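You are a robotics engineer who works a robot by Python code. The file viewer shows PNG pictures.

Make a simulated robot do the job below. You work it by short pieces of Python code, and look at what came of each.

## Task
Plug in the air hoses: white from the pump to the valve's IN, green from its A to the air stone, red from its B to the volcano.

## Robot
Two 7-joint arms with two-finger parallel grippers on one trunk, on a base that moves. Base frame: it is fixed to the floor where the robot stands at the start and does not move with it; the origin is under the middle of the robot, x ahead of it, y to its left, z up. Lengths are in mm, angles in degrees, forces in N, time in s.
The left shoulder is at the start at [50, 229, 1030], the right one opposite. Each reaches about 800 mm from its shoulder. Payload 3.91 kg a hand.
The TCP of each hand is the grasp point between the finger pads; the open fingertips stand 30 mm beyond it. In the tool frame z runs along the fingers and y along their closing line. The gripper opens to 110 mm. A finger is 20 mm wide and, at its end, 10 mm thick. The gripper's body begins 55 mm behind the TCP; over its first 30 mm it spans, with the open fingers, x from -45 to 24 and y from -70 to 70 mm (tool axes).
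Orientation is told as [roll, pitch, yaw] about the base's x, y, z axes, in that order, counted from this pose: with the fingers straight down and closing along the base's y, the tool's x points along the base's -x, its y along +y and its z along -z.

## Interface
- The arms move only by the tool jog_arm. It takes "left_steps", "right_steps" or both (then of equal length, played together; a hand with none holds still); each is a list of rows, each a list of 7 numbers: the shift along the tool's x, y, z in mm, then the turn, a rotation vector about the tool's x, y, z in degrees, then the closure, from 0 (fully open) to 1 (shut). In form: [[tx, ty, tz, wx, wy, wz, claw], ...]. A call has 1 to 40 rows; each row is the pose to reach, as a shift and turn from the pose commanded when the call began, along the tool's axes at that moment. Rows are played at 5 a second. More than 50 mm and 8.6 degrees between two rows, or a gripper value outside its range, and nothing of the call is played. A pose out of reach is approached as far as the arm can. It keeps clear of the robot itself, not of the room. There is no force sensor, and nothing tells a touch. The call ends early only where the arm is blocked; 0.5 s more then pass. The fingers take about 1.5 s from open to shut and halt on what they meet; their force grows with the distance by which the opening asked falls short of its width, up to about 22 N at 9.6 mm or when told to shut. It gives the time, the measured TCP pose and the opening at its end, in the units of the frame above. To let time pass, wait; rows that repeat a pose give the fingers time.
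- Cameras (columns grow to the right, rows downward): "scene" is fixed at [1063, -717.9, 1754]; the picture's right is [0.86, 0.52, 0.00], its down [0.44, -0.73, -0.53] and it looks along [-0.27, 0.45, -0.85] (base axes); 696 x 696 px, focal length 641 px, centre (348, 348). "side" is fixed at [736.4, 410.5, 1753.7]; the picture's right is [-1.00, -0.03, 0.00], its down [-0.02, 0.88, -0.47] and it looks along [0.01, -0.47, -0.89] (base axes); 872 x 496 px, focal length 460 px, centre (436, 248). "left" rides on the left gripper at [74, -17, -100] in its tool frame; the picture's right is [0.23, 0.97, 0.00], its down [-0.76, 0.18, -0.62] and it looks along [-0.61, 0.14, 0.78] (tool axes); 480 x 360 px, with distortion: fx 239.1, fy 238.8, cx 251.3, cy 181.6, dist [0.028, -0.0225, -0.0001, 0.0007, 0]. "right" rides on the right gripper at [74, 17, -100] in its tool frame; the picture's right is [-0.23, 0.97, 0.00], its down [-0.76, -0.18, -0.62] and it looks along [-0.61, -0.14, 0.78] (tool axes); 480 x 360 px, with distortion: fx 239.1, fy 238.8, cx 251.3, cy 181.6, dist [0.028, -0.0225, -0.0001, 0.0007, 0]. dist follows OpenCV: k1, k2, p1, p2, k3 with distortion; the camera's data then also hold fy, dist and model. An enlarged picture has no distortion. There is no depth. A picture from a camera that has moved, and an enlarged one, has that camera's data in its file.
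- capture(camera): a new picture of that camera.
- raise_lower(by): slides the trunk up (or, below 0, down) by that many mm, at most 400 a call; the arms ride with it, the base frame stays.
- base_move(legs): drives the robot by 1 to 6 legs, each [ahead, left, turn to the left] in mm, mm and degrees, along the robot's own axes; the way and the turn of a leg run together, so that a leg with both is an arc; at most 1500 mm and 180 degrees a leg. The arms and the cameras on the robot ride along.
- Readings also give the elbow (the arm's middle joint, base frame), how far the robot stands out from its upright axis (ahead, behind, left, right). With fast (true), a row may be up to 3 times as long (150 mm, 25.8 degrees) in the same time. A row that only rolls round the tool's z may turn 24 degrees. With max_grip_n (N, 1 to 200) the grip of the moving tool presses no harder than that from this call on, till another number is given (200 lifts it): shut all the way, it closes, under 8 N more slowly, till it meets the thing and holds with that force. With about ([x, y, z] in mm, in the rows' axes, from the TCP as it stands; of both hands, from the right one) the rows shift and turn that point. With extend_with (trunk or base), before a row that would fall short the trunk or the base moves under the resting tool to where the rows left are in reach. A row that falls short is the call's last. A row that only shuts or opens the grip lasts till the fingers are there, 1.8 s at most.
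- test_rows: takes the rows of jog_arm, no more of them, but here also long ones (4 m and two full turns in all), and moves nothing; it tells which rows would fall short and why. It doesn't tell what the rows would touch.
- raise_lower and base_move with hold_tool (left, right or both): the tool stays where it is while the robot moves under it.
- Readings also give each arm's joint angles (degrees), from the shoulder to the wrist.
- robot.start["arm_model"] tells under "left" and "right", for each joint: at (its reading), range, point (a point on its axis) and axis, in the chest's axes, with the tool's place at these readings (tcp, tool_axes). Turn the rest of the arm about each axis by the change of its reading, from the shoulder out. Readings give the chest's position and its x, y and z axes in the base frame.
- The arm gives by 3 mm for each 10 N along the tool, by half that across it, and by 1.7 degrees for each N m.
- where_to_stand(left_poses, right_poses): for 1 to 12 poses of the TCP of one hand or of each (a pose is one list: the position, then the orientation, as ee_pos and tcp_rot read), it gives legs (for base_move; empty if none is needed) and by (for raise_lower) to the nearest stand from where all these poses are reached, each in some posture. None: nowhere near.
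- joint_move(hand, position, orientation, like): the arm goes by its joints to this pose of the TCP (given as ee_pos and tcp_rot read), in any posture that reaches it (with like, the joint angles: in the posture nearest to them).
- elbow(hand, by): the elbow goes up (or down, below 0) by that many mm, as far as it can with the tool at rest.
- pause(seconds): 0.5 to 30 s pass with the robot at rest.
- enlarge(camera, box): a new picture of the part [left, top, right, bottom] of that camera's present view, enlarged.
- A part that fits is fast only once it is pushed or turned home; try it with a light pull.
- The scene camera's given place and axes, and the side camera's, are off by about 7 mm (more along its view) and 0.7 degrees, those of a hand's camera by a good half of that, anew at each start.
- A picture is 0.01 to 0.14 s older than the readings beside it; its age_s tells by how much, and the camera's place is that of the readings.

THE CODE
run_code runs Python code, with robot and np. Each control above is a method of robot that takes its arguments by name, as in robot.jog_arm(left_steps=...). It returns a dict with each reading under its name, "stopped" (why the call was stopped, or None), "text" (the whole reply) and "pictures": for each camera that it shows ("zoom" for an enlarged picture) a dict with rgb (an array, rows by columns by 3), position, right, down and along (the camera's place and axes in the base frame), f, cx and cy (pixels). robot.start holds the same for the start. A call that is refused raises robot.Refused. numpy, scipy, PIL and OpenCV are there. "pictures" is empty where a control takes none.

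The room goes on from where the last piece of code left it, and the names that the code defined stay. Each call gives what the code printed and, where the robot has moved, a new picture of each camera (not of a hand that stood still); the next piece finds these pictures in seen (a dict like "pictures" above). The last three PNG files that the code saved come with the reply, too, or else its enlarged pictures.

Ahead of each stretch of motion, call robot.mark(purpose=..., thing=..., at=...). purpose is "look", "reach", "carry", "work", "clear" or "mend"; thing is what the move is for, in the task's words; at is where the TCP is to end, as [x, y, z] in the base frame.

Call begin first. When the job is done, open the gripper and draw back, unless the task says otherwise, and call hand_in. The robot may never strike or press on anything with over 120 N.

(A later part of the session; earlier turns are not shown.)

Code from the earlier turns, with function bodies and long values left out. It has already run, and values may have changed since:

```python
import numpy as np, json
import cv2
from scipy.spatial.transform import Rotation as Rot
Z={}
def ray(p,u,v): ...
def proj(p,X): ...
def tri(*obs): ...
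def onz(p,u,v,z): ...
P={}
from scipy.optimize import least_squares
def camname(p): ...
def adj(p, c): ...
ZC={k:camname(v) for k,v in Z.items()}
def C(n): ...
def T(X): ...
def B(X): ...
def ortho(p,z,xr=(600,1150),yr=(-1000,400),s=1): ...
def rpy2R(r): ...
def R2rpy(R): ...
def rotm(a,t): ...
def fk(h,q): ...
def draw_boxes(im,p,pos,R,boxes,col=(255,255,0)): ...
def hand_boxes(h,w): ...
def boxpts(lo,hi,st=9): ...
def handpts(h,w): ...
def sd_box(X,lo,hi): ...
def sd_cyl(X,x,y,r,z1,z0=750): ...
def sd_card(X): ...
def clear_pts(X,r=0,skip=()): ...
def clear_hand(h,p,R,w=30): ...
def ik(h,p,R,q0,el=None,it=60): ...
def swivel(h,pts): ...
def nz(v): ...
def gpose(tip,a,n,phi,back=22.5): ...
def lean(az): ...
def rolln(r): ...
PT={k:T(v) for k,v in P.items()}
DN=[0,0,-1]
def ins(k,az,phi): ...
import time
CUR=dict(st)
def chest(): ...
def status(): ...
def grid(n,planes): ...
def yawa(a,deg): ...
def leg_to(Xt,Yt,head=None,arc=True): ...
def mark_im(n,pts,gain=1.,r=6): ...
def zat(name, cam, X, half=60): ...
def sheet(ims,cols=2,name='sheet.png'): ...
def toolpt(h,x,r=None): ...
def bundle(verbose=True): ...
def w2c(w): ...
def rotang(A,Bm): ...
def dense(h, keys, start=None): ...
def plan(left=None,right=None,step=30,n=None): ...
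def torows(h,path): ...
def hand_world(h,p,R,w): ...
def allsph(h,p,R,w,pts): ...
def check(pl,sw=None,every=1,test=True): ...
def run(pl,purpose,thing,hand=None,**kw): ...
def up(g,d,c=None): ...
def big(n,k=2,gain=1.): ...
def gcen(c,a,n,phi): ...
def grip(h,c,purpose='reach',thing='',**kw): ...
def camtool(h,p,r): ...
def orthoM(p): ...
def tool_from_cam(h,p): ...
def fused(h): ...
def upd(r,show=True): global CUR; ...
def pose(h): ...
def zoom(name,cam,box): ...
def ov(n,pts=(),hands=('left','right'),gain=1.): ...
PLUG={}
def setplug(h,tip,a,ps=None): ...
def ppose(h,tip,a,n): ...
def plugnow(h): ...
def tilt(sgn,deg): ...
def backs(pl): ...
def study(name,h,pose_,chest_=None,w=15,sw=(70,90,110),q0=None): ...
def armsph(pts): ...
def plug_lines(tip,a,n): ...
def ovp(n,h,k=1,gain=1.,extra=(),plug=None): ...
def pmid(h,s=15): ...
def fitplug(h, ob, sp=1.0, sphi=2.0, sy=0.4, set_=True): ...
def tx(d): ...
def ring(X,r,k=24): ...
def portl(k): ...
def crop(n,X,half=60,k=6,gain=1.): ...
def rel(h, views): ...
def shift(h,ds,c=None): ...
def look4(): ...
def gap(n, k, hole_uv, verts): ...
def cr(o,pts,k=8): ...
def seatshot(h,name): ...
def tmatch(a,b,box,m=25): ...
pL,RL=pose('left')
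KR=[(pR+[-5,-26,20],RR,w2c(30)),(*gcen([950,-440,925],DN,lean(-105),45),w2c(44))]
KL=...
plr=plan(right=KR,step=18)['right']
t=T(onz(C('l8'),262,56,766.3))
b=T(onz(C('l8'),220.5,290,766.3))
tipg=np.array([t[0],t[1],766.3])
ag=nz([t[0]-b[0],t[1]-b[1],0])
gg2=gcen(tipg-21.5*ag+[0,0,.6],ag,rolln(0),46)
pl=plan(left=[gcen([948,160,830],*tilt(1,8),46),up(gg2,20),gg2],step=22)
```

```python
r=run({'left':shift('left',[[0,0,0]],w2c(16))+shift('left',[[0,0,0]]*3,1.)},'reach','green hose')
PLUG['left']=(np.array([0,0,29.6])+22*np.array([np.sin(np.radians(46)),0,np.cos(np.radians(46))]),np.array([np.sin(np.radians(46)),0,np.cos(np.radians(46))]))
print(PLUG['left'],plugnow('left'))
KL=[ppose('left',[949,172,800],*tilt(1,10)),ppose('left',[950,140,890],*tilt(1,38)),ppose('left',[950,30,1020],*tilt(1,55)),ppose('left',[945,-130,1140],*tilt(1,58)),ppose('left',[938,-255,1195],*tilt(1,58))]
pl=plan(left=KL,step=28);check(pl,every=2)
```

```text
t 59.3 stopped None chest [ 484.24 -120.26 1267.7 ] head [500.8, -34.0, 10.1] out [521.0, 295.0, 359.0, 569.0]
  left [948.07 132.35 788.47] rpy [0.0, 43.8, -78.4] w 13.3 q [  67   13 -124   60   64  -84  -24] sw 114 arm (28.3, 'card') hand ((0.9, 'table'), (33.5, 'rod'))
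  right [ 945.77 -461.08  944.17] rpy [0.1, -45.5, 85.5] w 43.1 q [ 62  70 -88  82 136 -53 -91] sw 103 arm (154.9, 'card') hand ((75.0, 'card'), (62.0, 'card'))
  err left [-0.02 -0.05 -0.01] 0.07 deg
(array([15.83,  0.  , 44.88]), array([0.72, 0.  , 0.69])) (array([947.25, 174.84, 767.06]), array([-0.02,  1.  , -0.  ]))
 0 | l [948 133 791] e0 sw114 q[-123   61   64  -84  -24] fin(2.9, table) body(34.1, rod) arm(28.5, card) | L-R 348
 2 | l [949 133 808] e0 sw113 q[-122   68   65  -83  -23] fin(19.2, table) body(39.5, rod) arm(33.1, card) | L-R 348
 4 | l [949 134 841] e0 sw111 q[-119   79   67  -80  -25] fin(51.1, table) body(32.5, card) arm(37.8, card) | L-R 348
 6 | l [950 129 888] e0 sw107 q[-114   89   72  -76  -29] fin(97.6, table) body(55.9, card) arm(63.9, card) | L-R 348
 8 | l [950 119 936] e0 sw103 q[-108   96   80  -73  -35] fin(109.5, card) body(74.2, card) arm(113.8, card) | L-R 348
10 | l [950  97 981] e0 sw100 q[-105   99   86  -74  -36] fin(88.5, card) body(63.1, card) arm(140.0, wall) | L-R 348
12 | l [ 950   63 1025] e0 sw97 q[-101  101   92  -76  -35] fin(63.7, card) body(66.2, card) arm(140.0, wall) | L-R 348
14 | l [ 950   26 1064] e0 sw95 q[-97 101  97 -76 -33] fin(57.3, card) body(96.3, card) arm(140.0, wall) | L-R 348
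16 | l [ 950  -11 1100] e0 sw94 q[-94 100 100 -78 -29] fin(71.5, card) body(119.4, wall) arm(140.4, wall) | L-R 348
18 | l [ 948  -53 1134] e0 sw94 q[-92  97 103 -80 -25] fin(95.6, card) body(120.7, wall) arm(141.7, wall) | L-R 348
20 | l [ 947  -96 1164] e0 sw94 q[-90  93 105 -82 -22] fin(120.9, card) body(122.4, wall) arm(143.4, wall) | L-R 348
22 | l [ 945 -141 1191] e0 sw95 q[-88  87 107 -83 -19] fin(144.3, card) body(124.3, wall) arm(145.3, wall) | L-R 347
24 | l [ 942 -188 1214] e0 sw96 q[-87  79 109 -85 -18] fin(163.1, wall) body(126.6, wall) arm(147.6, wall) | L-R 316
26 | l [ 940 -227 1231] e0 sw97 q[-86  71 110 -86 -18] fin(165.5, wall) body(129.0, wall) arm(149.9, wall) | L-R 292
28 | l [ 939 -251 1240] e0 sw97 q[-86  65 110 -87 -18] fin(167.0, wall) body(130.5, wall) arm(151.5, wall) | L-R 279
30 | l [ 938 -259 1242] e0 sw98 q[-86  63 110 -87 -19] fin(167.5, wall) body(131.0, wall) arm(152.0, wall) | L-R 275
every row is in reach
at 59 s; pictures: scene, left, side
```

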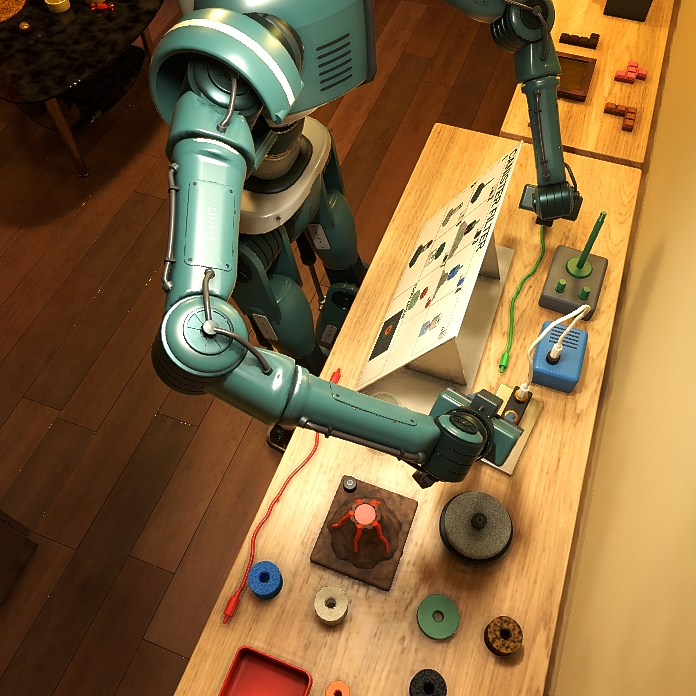

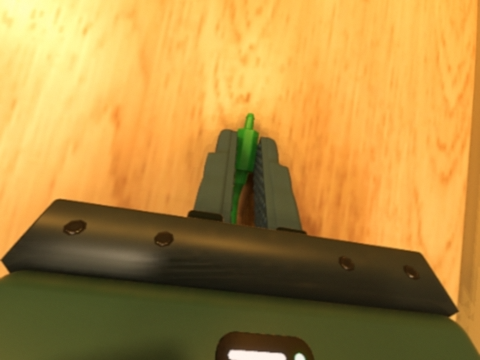

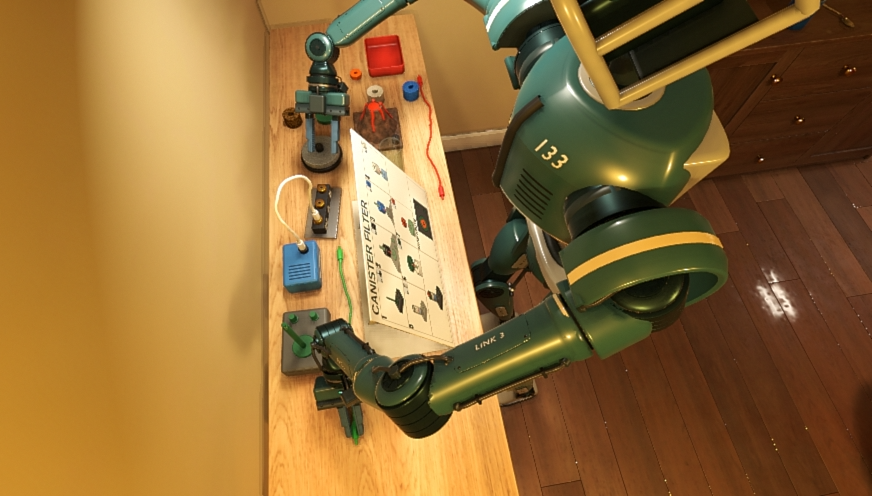

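```python
KL[-1]=ppose('left',[938,-240,1195],*tilt(1,58))
pl=plan(left=KL,step=27)
r=run(pl,'carry','green hose')
```

```text
t 65.9 stopped None chest [ 484.77 -121.27 1268.6 ] head [500.8, -34.0, 10.1] out [510.0, 295.0, 295.0, 569.0]
  left [ 938.42 -244.48 1242.19] rpy [-0.1, -13.9, -79.8] w 13.3 q [108  -3 -84  67 109 -88 -18] sw 96 arm (151.9, 'wall') hand ((168.1, 'wall'), (130.3, 'wall'))
  right [ 945.82 -461.04  944.17] rpy [0.1, -45.5, 85.5] w 43.1 q [ 62  70 -88  82 136 -53 -91] sw 104 arm (155.8, 'card') hand ((75.0, 'card'), (62.0, 'card'))
  err left [ 0.42  0.02 -0.19] 0.21 deg
at 66 s; pictures: scene, left, side
```

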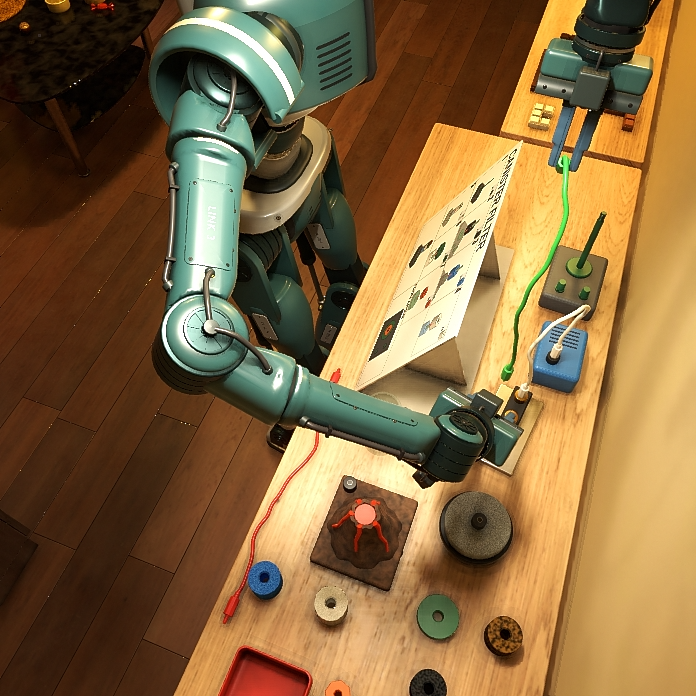

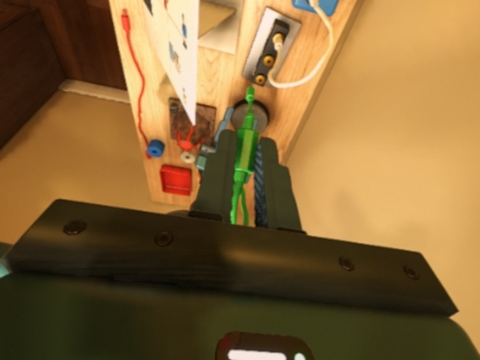

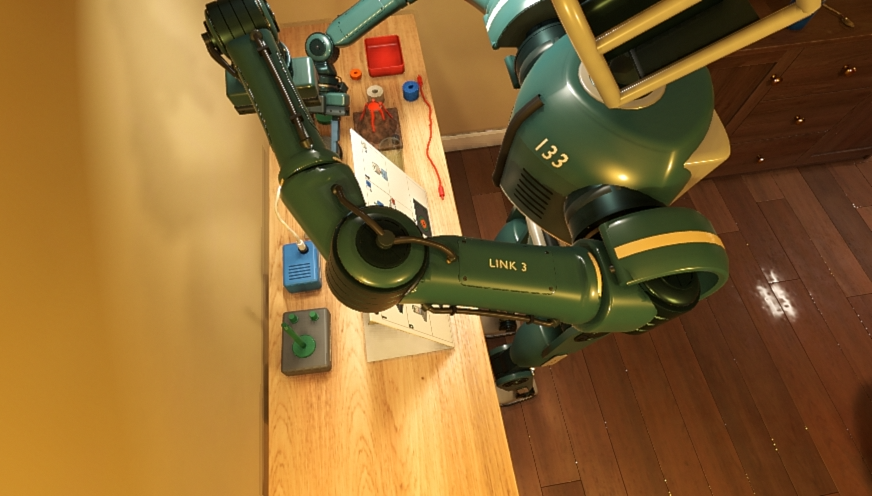

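```python
def greenpos(im,box):
    x0,y0,x1,y1=box;a=im[y0:y1,x0:x1].astype(float);m=(a[...,1]>a[...,0]*1.3)&(a[...,1]>a[...,2]*1.5)&(a[...,1]>40)
    ys,xs=np.nonzero(m);return (round(xs.mean()+x0,2),round(ys.mean()+y0,2),len(xs)) if len(xs) else None
for i in range(8):
    r=robot.capture(camera='scene');print(r.get('taken'),greenpos(r['pictures']['scene']['rgb'],(490,355,520,390)));time.sleep(.2)
upd(CUR,False)
zoom('s12','scene',[450,315,566,431]);Z['r10']=robot.capture(camera='right')['pictures']['right']
sheet([big('s12',1),big('r10',2)],2)
```

```text
(np.float64(505.3), np.float64(373.62), 166)
 (np.float64(505.38), np.float64(373.48), 168)
 (np.float64(505.38), np.float64(373.49), 168)
 (np.float64(505.35), np.float64(373.52), 167)
 (np.float64(505.35), np.float64(373.52), 167)
 (np.float64(505.35), np.float64(373.52), 167)
 (np.float64(505.41), np.float64(373.53), 170)
 (np.float64(505.38), np.float64(373.48), 168)
at 67 s; pictures: sheet.png
```

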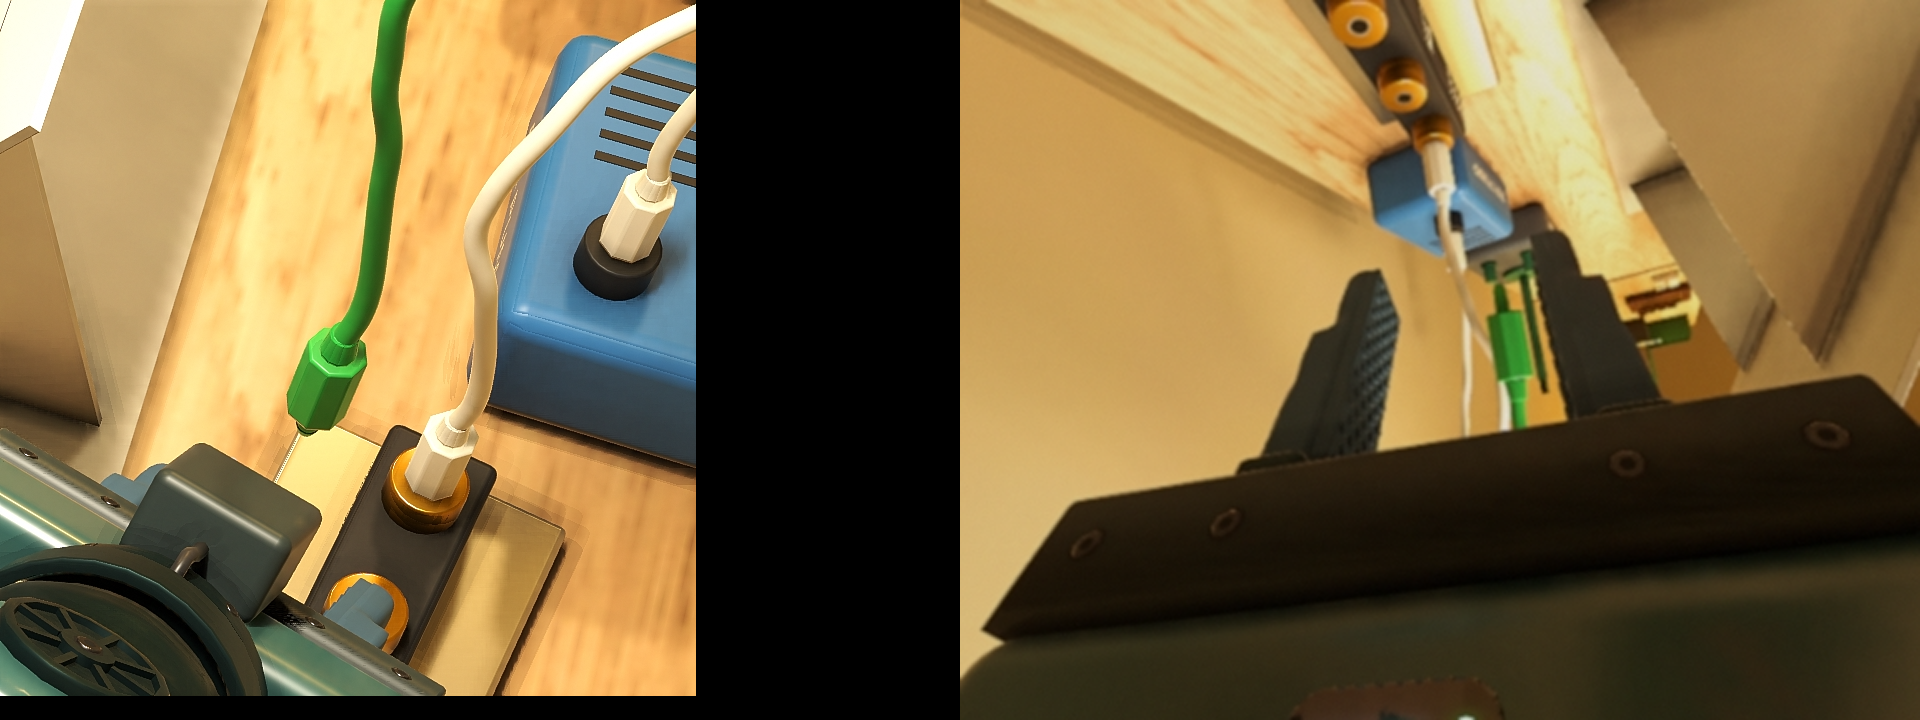

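```python
zoom('r11','right',[234,136,314,196]);zoom('l11','left',[210,70,290,130])
Z['s12c']=Z['s12'];ZC['s12c']='scene'
X=tri((C('r11'),240,180),(C('s12'),325,385))[0];print(T(X))
sheet([big('r11',2,1.3),big('l11',2,1.2),crop('s12',X,60,6)],3)
```

```text
[ 953.64 -393.65  934.04]
s12 origin 266 326 k 6
at 67 s; pictures: none, as the robot has not moved
```

View /workdir/runs/start0/sheet.png

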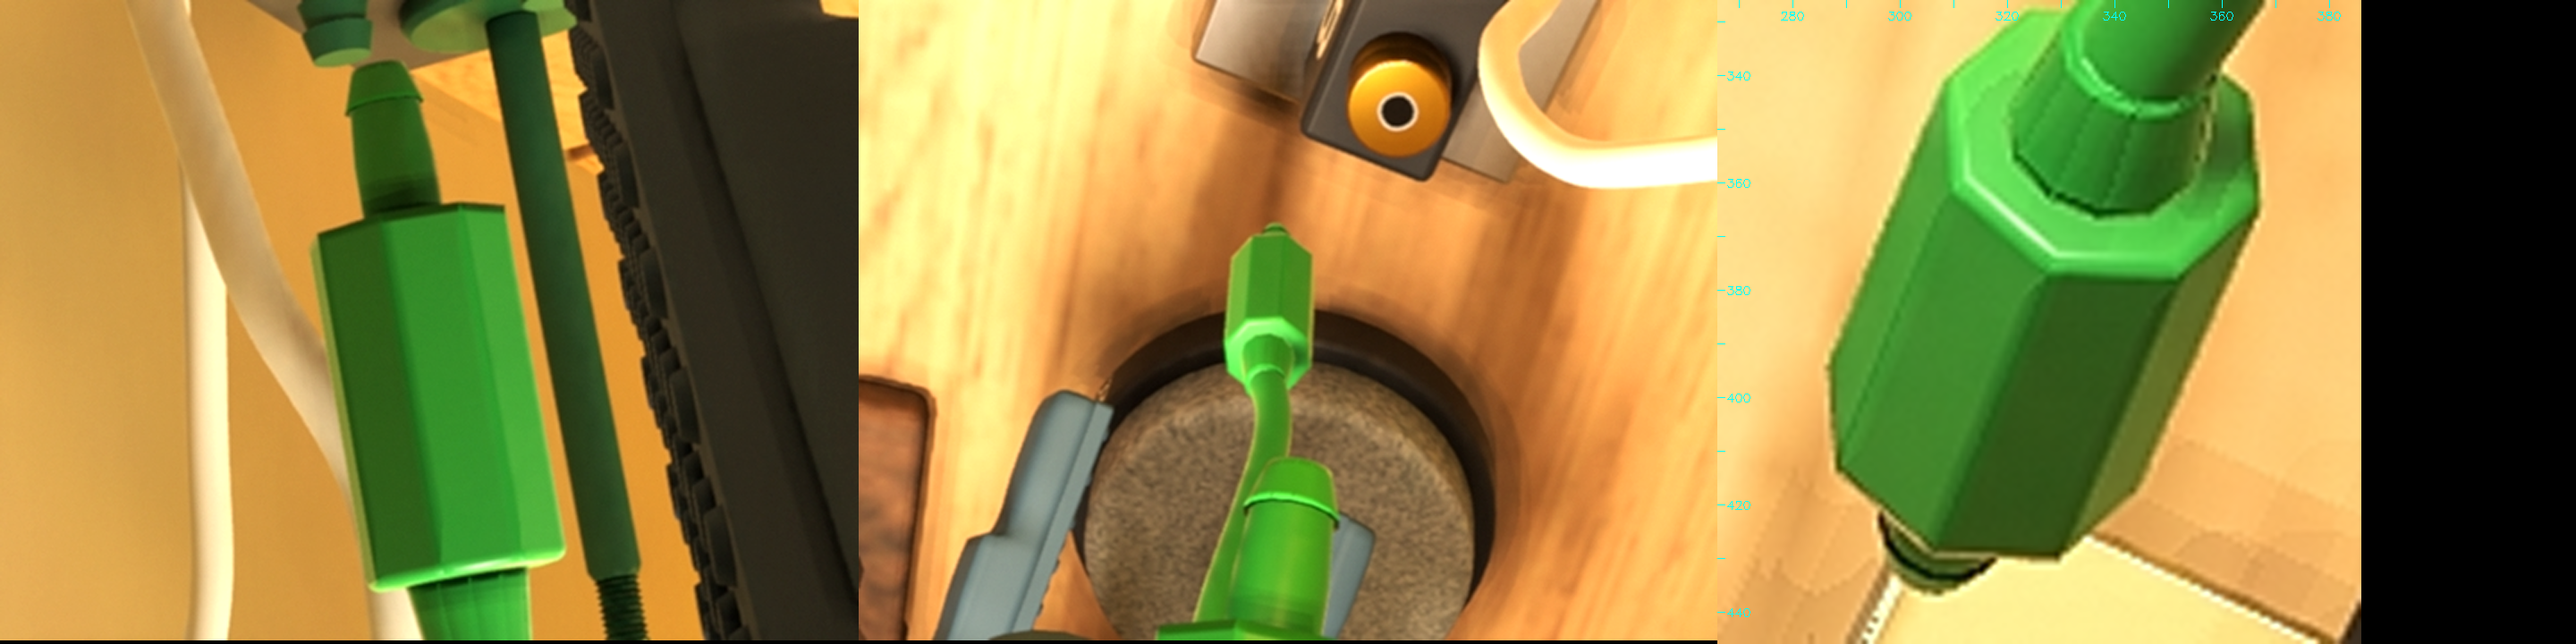

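```python
def fitfree(ob,X0,a0=(0,0,-1)):
    a0=nz(a0)
    def un(x): return x[:3],nz(Rot.from_rotvec(x[3:6]).apply(a0))
    def res(x):
        t,a=un(x);r=[x[3:6]@a0*100]
        for n,s_,u,v,sg in ob:
            p=C(n);X=B(t-a*s_);r+=list((proj(p,X)-[u,v])*((X-p['position'])@p['along'])/p['f']/sg)
        return r
    s=least_squares(res,np.r_[X0,0,0,0]);t,a=un(s.x);print('tip',t,'axis',np.round(a,3),'res',s.fun);return t,a
def flats(n,t,a,s_,verts):
    # azimuth (about the plug axis, in table xy) of octagon vertices seen on the face s_ behind the tip
    p=C(n);c=B(t-a*s_);A=B(a);out=[]
    vs=[]
    for u,v in verts:
        o,d=ray(p,u,v);vs.append(T(o+d*((c-o)@A)/(d@A)-c))
    e=[np.degrees(np.arctan2((b-a_)[1],(b-a_)[0]))%45 for a_,b in zip(vs,vs[1:])]
    print('edge azimuths mod 45',np.round(e,1));return np.degrees(np.angle(np.mean(np.exp(1j*np.radians(np.array(e)*8)))))/8
tg,ag=fitfree([('r11',2.8,215.2,59.3,.3),('r11',12,227.5,125.8,.4),('r11',38,261,320.5,.4),('s12',38,337.5,352.5,.4),('s12',12,315.2,405.8,.4),('s12',2.8,307.6,424.4,.6),('l11',38,228.6,197.9,1),('l11',12,230.3,149.8,1)],[953,-393,910])
vv=cr((266,326),[((x-1718)/.8944,y/.8944) for x,y in[(1943,78),(1950,185),(2046,272),(2180,280),(2260,205),(2253,100)]],6)
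print(flats('s12',tg,ag,38,vv))
```

```text
tip [ 953.35 -396.    914.99] axis [-0.   -0.02 -1.  ] res [-0.    1.07 -1.12  0.87 -0.24  1.69  0.43  1.09  0.34  1.53  0.67  1.11  0.39 -0.21  1.16  0.68  1.14]
edge azimuths mod 45 [16.8 15.3 16.8 19.3 16.4]
16.907159537292728
at 67 s; pictures: none, as the robot has not moved
```

```python
n_=np.array(lean(-75));n_=nz(n_-ag*(ag@n_))
gh=gpose(tg-2.5*n_,ag,n_,45,21.5)
pl=plan(right=[(gh[0]+24*n_,gh[1],w2c(36)),(*gh,w2c(28))],step=14);check(pl,every=2)
r=run(pl,'reach','green hose')
zat('r12','right',B(tg-20*ag),34);zat('l12','left',B(tg-20*ag),30);zat('s13','scene',B(tg-20*ag),30)
sheet([cv2.resize(ov('r12',gain=1.3),None,fx=2,fy=2),big('l12',2),ov('s13')],2)
```

```text
0 | r [ 947 -461  945] e0 sw103 q[-88  81 136 -53 -91] fin(75.4, card) body(62.8, card) arm(156.9, card) | L-R 286
 2 | r [ 954 -460  949] e0 sw102 q[-88  77 135 -59 -94] fin(79.7, card) body(68.1, card) arm(158.4, wall) | L-R 284
 4 | r [ 960 -457  953] e0 sw100 q[-88  73 134 -65 -98] fin(83.4, card) body(73.1, card) arm(137.1, wall) | L-R 280
 6 | r [ 963 -452  956] e0 sw99 q[ -88   69  133  -71 -101] fin(83.6, card) body(75.4, card) arm(118.9, wall) | L-R 275
 8 | r [ 964 -445  958] e0 sw98 q[ -88   65  132  -76 -105] fin(82.4, card) body(75.6, card) arm(102.9, wall) | L-R 267
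10 | r [ 964 -435  958] e0 sw98 q[ -89   64  131  -80 -107] fin(80.4, card) body(72.6, card) arm(90.5, wall) | L-R 258
12 | r [ 959 -416  958] e0 sw97 q[ -89   68  130  -77 -104] fin(69.0, wplugs) body(54.3, card) arm(95.7, wall) | L-R 244
13 | r [ 958 -413  958] e0 sw97 q[ -89   69  130  -76 -104] fin(67.3, wplugs) body(51.9, card) arm(96.5, wall) | L-R 242
every row is in reach
t 70.6 stopped None chest [ 484.65 -121.35 1268.6 ] head [500.8, -34.0, 10.1] out [551.0, 295.0, 295.0, 532.0]
  left [ 938.3  -244.36 1242.19] rpy [-0.1, -13.9, -79.8] w 13.3 q [108  -2 -84  67 109 -88 -18] sw 96 arm (151.6, 'wall') hand ((168.2, 'wall'), (130.4, 'wall'))
  right [ 957.38 -413.49  957.94] rpy [0.2, -44.0, 115.0] w 28.1 q [  67   55  -86   69  128  -77 -104] sw 96 arm (97.8, 'wall') hand ((67.7, 'wplugs'), (51.1, 'card'))
  err right [-0.94 -0.16 -0.05] 0.34 deg
at 71 s; pictures: scene, right, side, sheet.png
```

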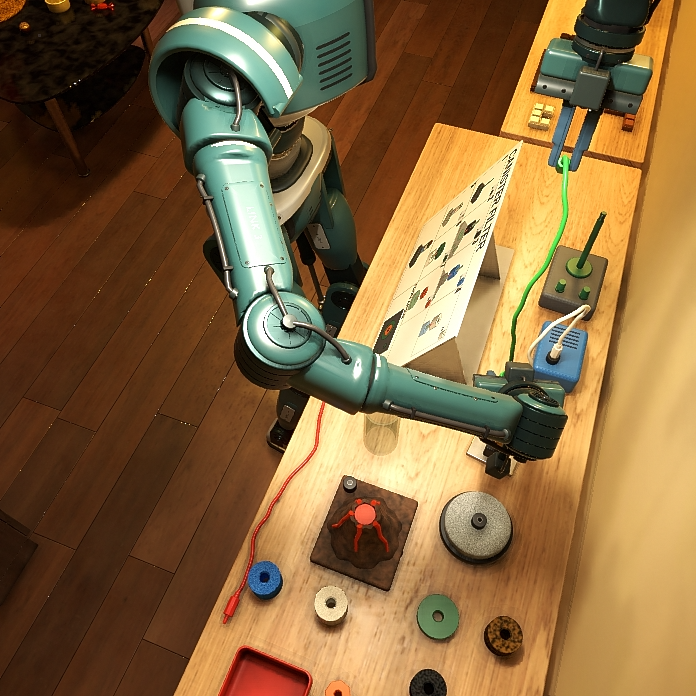

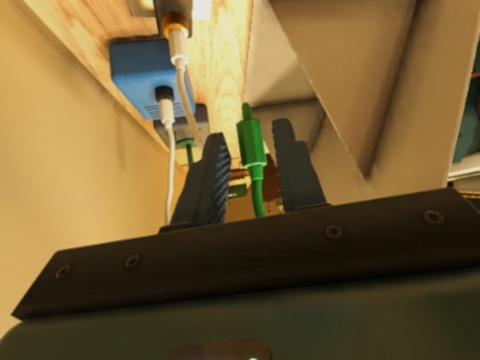

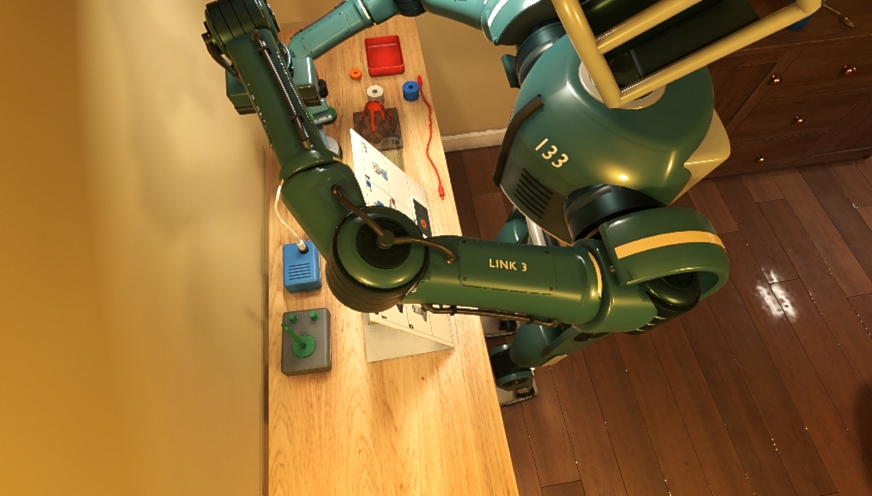

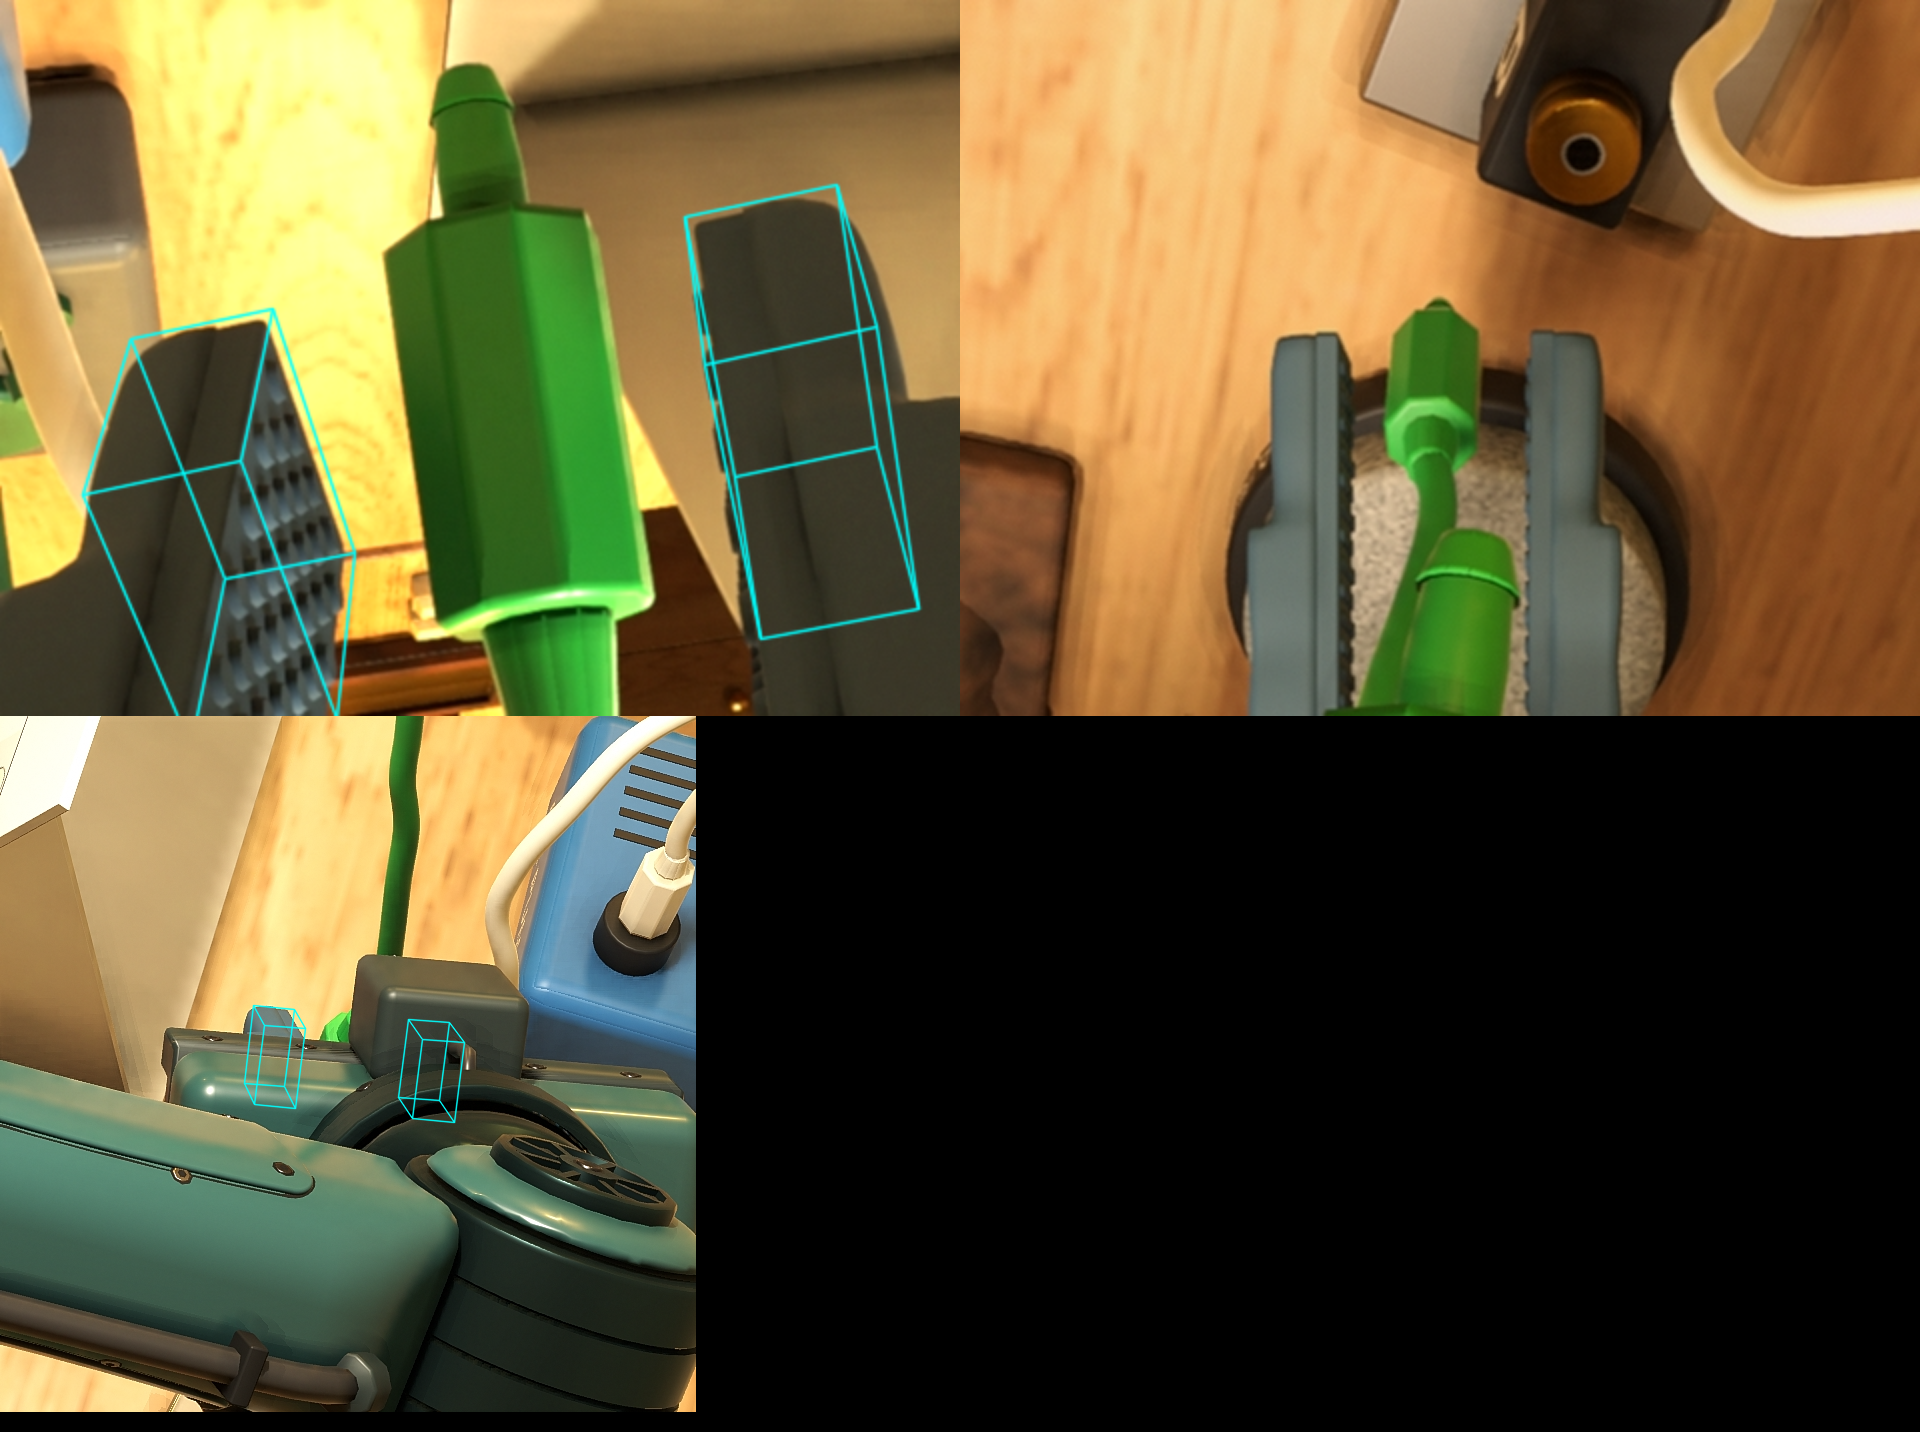

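```python
r=run({'right':shift('right',[[0,0,0]],w2c(18))+shift('right',[[0,0,0]],w2c(12))+shift('right',[[0,0,0]]*3,1.)},'reach','green hose')
setplug('right',tg,ag)
zat('r12','right',pmid('right',20),34);zat('l12','left',pmid('right',20),30);zat('l13','left',pmid('left',20),34);zat('s13','scene',pmid('left',20),30)
sheet([ovp('r12','right',2,1.3),ovp('l12','right',2),ovp('l13','left',2),ovp('s13','left')],2)
```

```text
t 72.4 stopped None chest [ 484.77 -121.27 1268.6 ] head [500.8, -34.0, 10.1] out [551.0, 295.0, 295.0, 531.0]
  left [ 938.37 -244.27 1242.19] rpy [-0.1, -13.9, -79.8] w 13.3 q [108  -2 -84  67 109 -88 -18] sw 96 arm (151.5, 'wall') hand ((168.1, 'wall'), (130.4, 'wall'))
  right [ 957.5  -413.36  957.85] rpy [0.2, -44.0, 115.0] w 13.0 q [  67   55  -86   69  129  -77 -104] sw 96 arm (97.3, 'wall') hand ((70.8, 'wplugs'), (51.1, 'card'))
  err right [ 0.12  0.13 -0.09] 0.01 deg
right plug in tool (array([16.91, -0.56, 43.25]), array([0.71, 0.  , 0.71])) phi 44.868759319033174
at 72 s; pictures: scene, right, side, sheet.png
```

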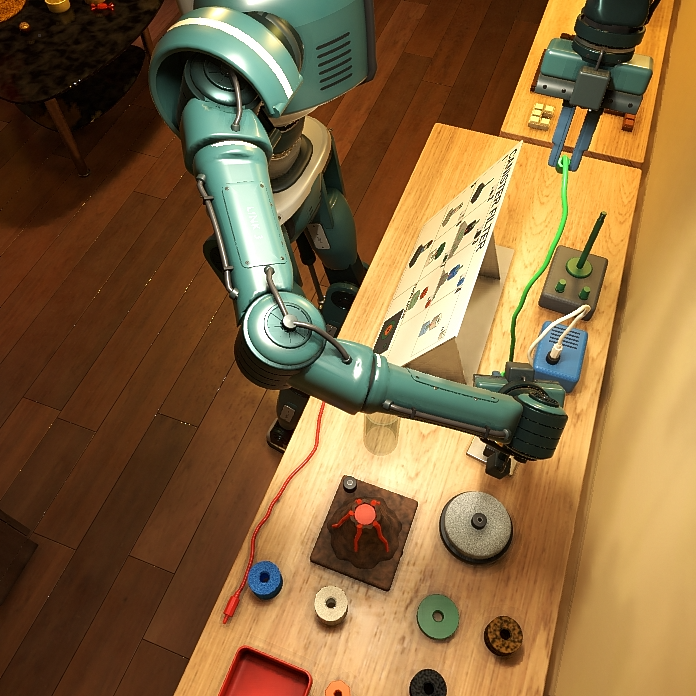

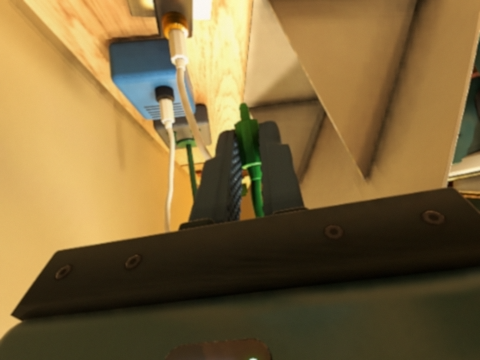

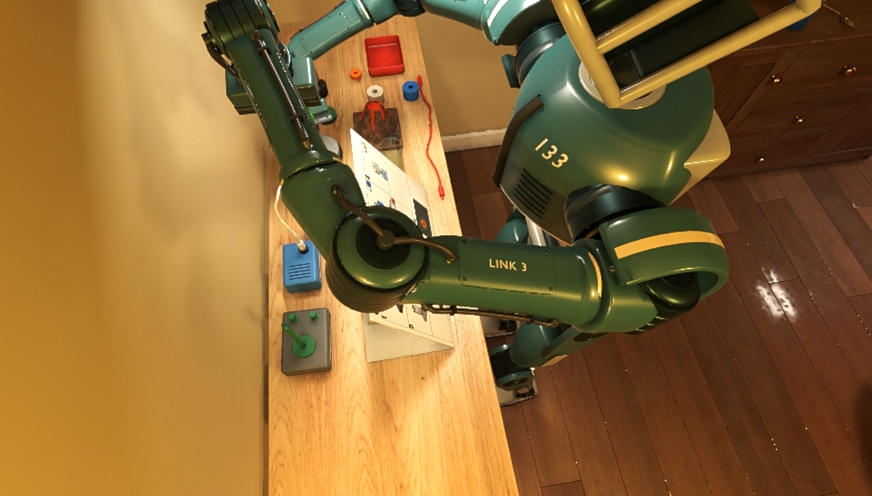

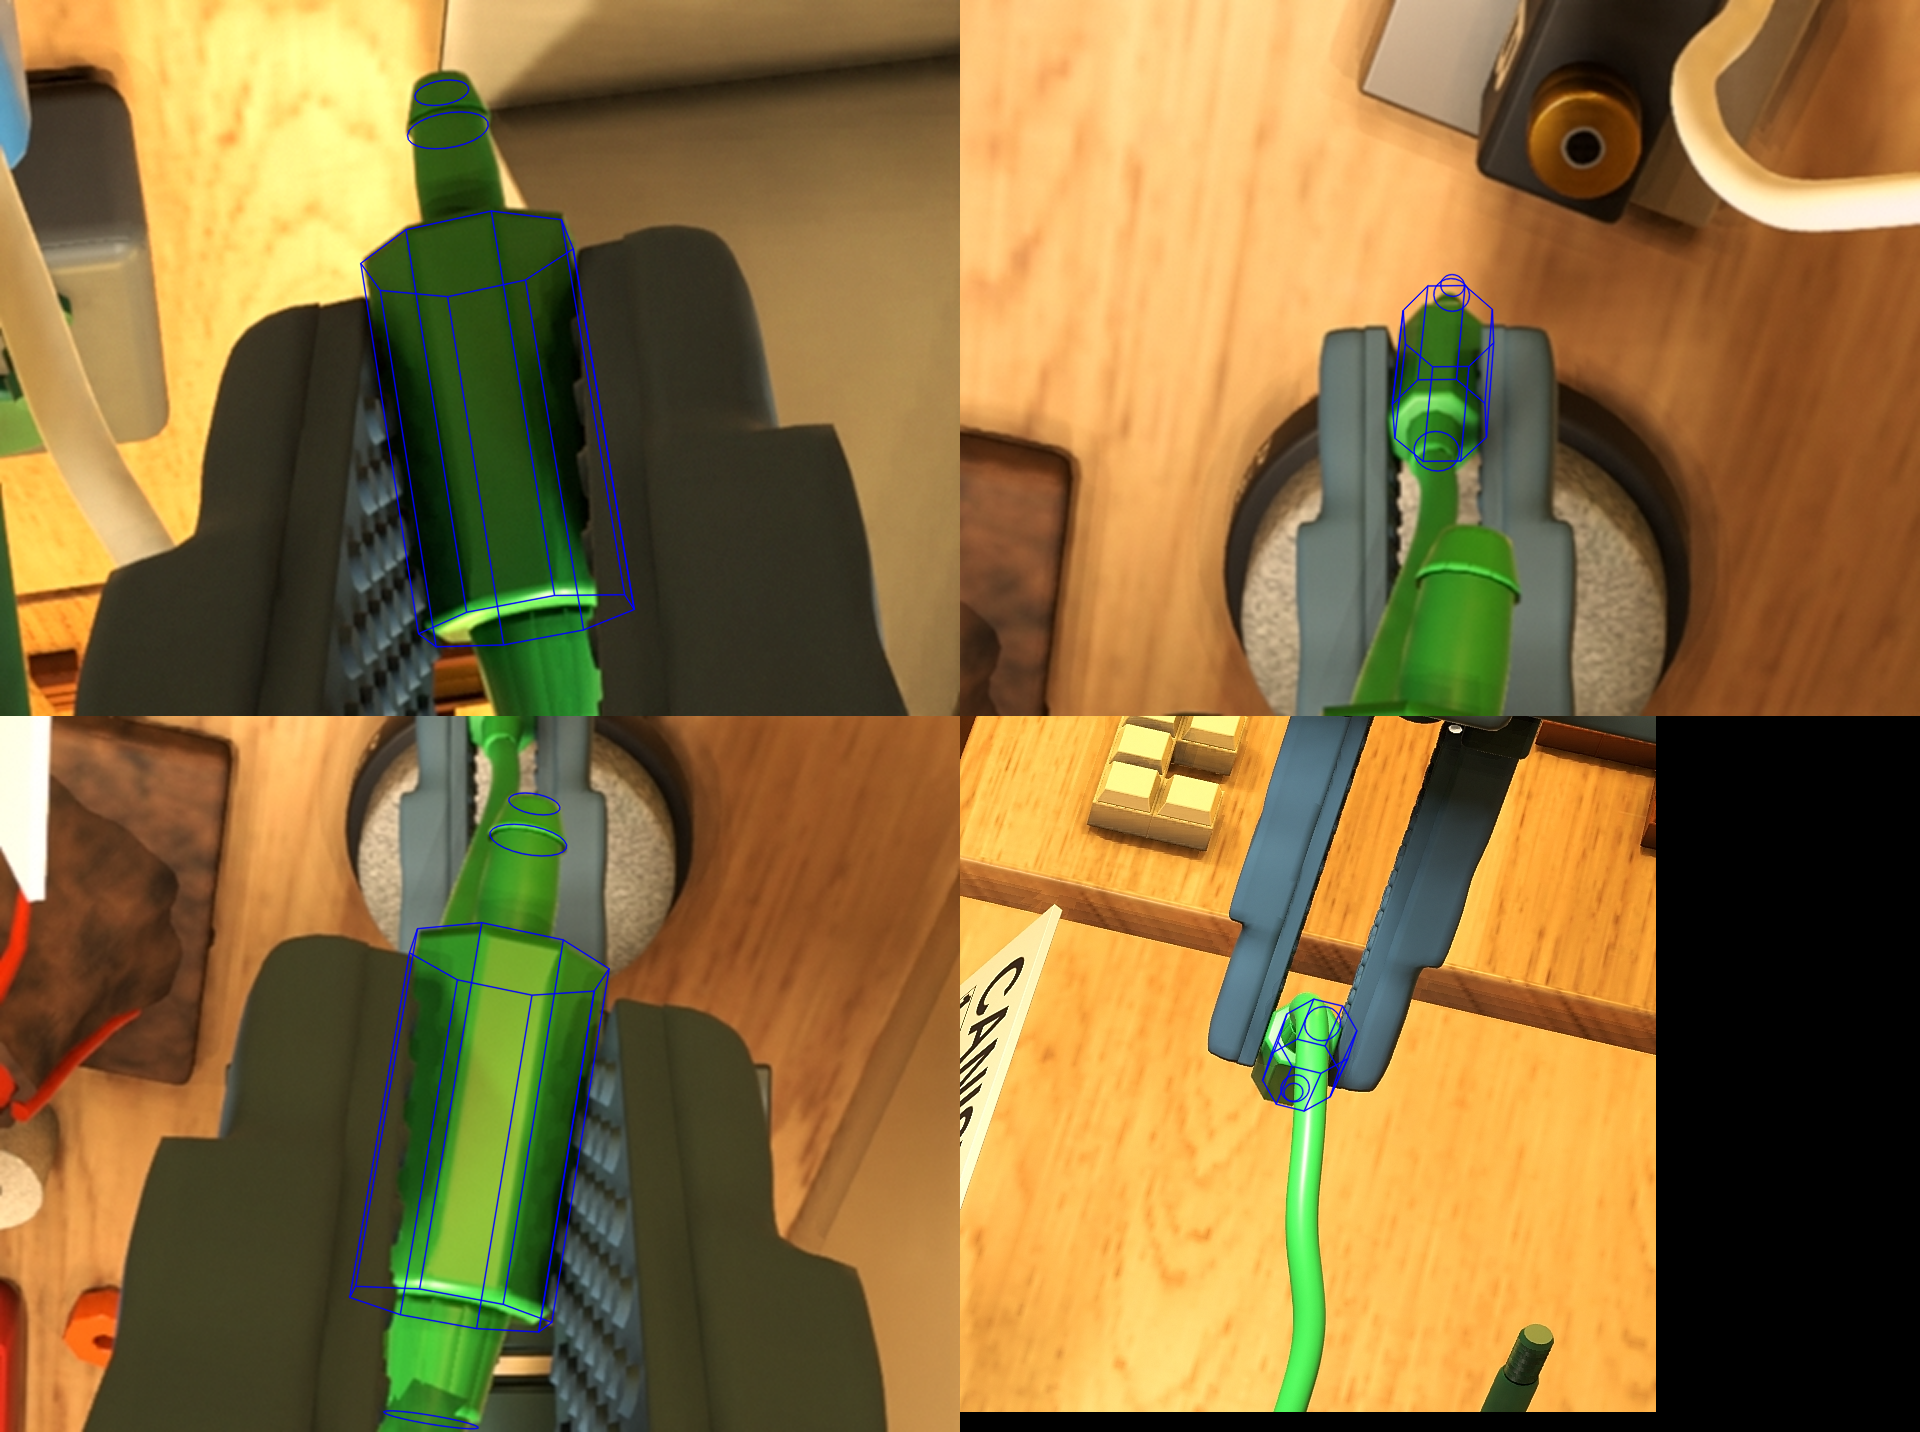

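```python
fitplug('right',[('r12',2.8,448/2,124/2,.15)],sp=.7)
KR=[ppose('right',PT['A']+[-6,-5,50],DN,lean(-95)),ppose('right',PT['A']+[0,0,6],DN,lean(-102))]
KL=[ppose('left',[945,-245,1075],*tilt(1,60))]
pl=plan(right=KR,left=KL,step=17);check(pl,every=2);print(backs(pl))
r=run(pl,'carry','green hose',hand='right')
def lookp(h,k,others,dz=6):
    zat('h',h,P[k]+[0,0,dz],28);ims=[big('h',2,1.4)]
    for c in others:
        zat(c,c,P[k]+[0,0,dz],20);ims.append(crop(c,P[k]+[0,0,dz],45,8,1.3))
    sheet(ims,2)
lookp('right','A',['left','side','scene'])
```

```text
right [17.41 -0.45 43.13] [ 0.71 -0.01  0.7 ] phi 45.4 res [-0.32 -0.48  0.29  0.46  0.1   0.14  0.07]
 0 | l [ 939 -244 1239] e0 sw96 q[-85  67 109 -87 -18] fin(166.8, wall) body(130.2, wall) arm(151.1, wall) | r [ 959 -413  956] e0 sw96 q[ -86   69  129  -76 -103] fin(68.9, wplugs) body(51.0, card) arm(98.9, wall) | L-R 241
 2 | l [ 940 -245 1216] e0 sw96 q[-86  69 108 -85 -17] fin(165.6, wall) body(129.0, wall) arm(149.9, wall) | r [ 967 -411  944] e0 sw96 q[ -86   69  130  -71 -100] fin(57.8, wplugs) body(53.2, card) arm(104.1, wall) | L-R 234
 4 | l [ 941 -246 1189] e0 sw96 q[-88  71 106 -82 -17] fin(141.2, card) body(127.6, wall) arm(148.5, wall) | r [ 974 -408  925] e0 sw97 q[-86  69 131 -65 -97] fin(43.1, wplugs) body(60.0, card) arm(112.8, wall) | L-R 226
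 6 | l [ 943 -247 1162] e0 sw96 q[-89  73 104 -79 -17] fin(116.9, card) body(126.1, wall) arm(147.1, wall) | r [ 979 -405  903] e0 sw98 q[-86  69 133 -58 -95] fin(32.9, wplugs) body(66.1, card) arm(118.4, card) | L-R 218
 8 | l [ 944 -247 1135] e0 sw95 q[-91  74 102 -76 -17] fin(94.2, card) body(124.7, wall) arm(145.6, wall) | r [ 982 -402  876] e0 sw99 q[-86  67 134 -52 -95] fin(29.8, wplugs) body(73.1, card) arm(109.0, card) | L-R 215
10 | l [ 945 -248 1123] e0 sw95 q[-92  74 101 -75 -17] fin(84.4, card) body(124.0, wall) arm(145.0, wall) | r [ 982 -400  861] e0 sw100 q[-85  66 134 -50 -95] fin(20.4, valve) body(63.6, stone) arm(105.9, card) | L-R 214
every row is in reach
[301, 297, 291, 286, 283, 280, 277, 276, 276, 277, 277]
t 75.0 stopped None chest [ 484.53 -120.92 1269.  ] head [500.8, -34.0, 10.1] out [549.0, 295.0, 295.0, 522.0]
  left [ 944.61 -246.68 1122.66] rpy [-0.3, -16.1, -79.7] w 13.3 q [ 97   0 -93  74 103 -74 -17] sw 96 arm (144.5, 'wall') hand ((84.9, 'card'), (123.8, 'wall'))
  right [ 982.93 -400.11  860.28] rpy [1.2, -45.2, 86.8] w 13.0 q [ 54  52 -85  66 134 -50 -94] sw 99 arm (105.5, 'card') hand ((19.2, 'valve'), (63.0, 'stone'))
  err left [-0.39  1.16  0.16] 0.36 deg
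  err right [ 0.55  0.03 -1.14] 0.29 deg
left origin 197 132 k 8
side origin 393 204 k 8
scene origin 304 306 k 8
at 75 s; pictures: scene, right, left, side, sheet.png
```

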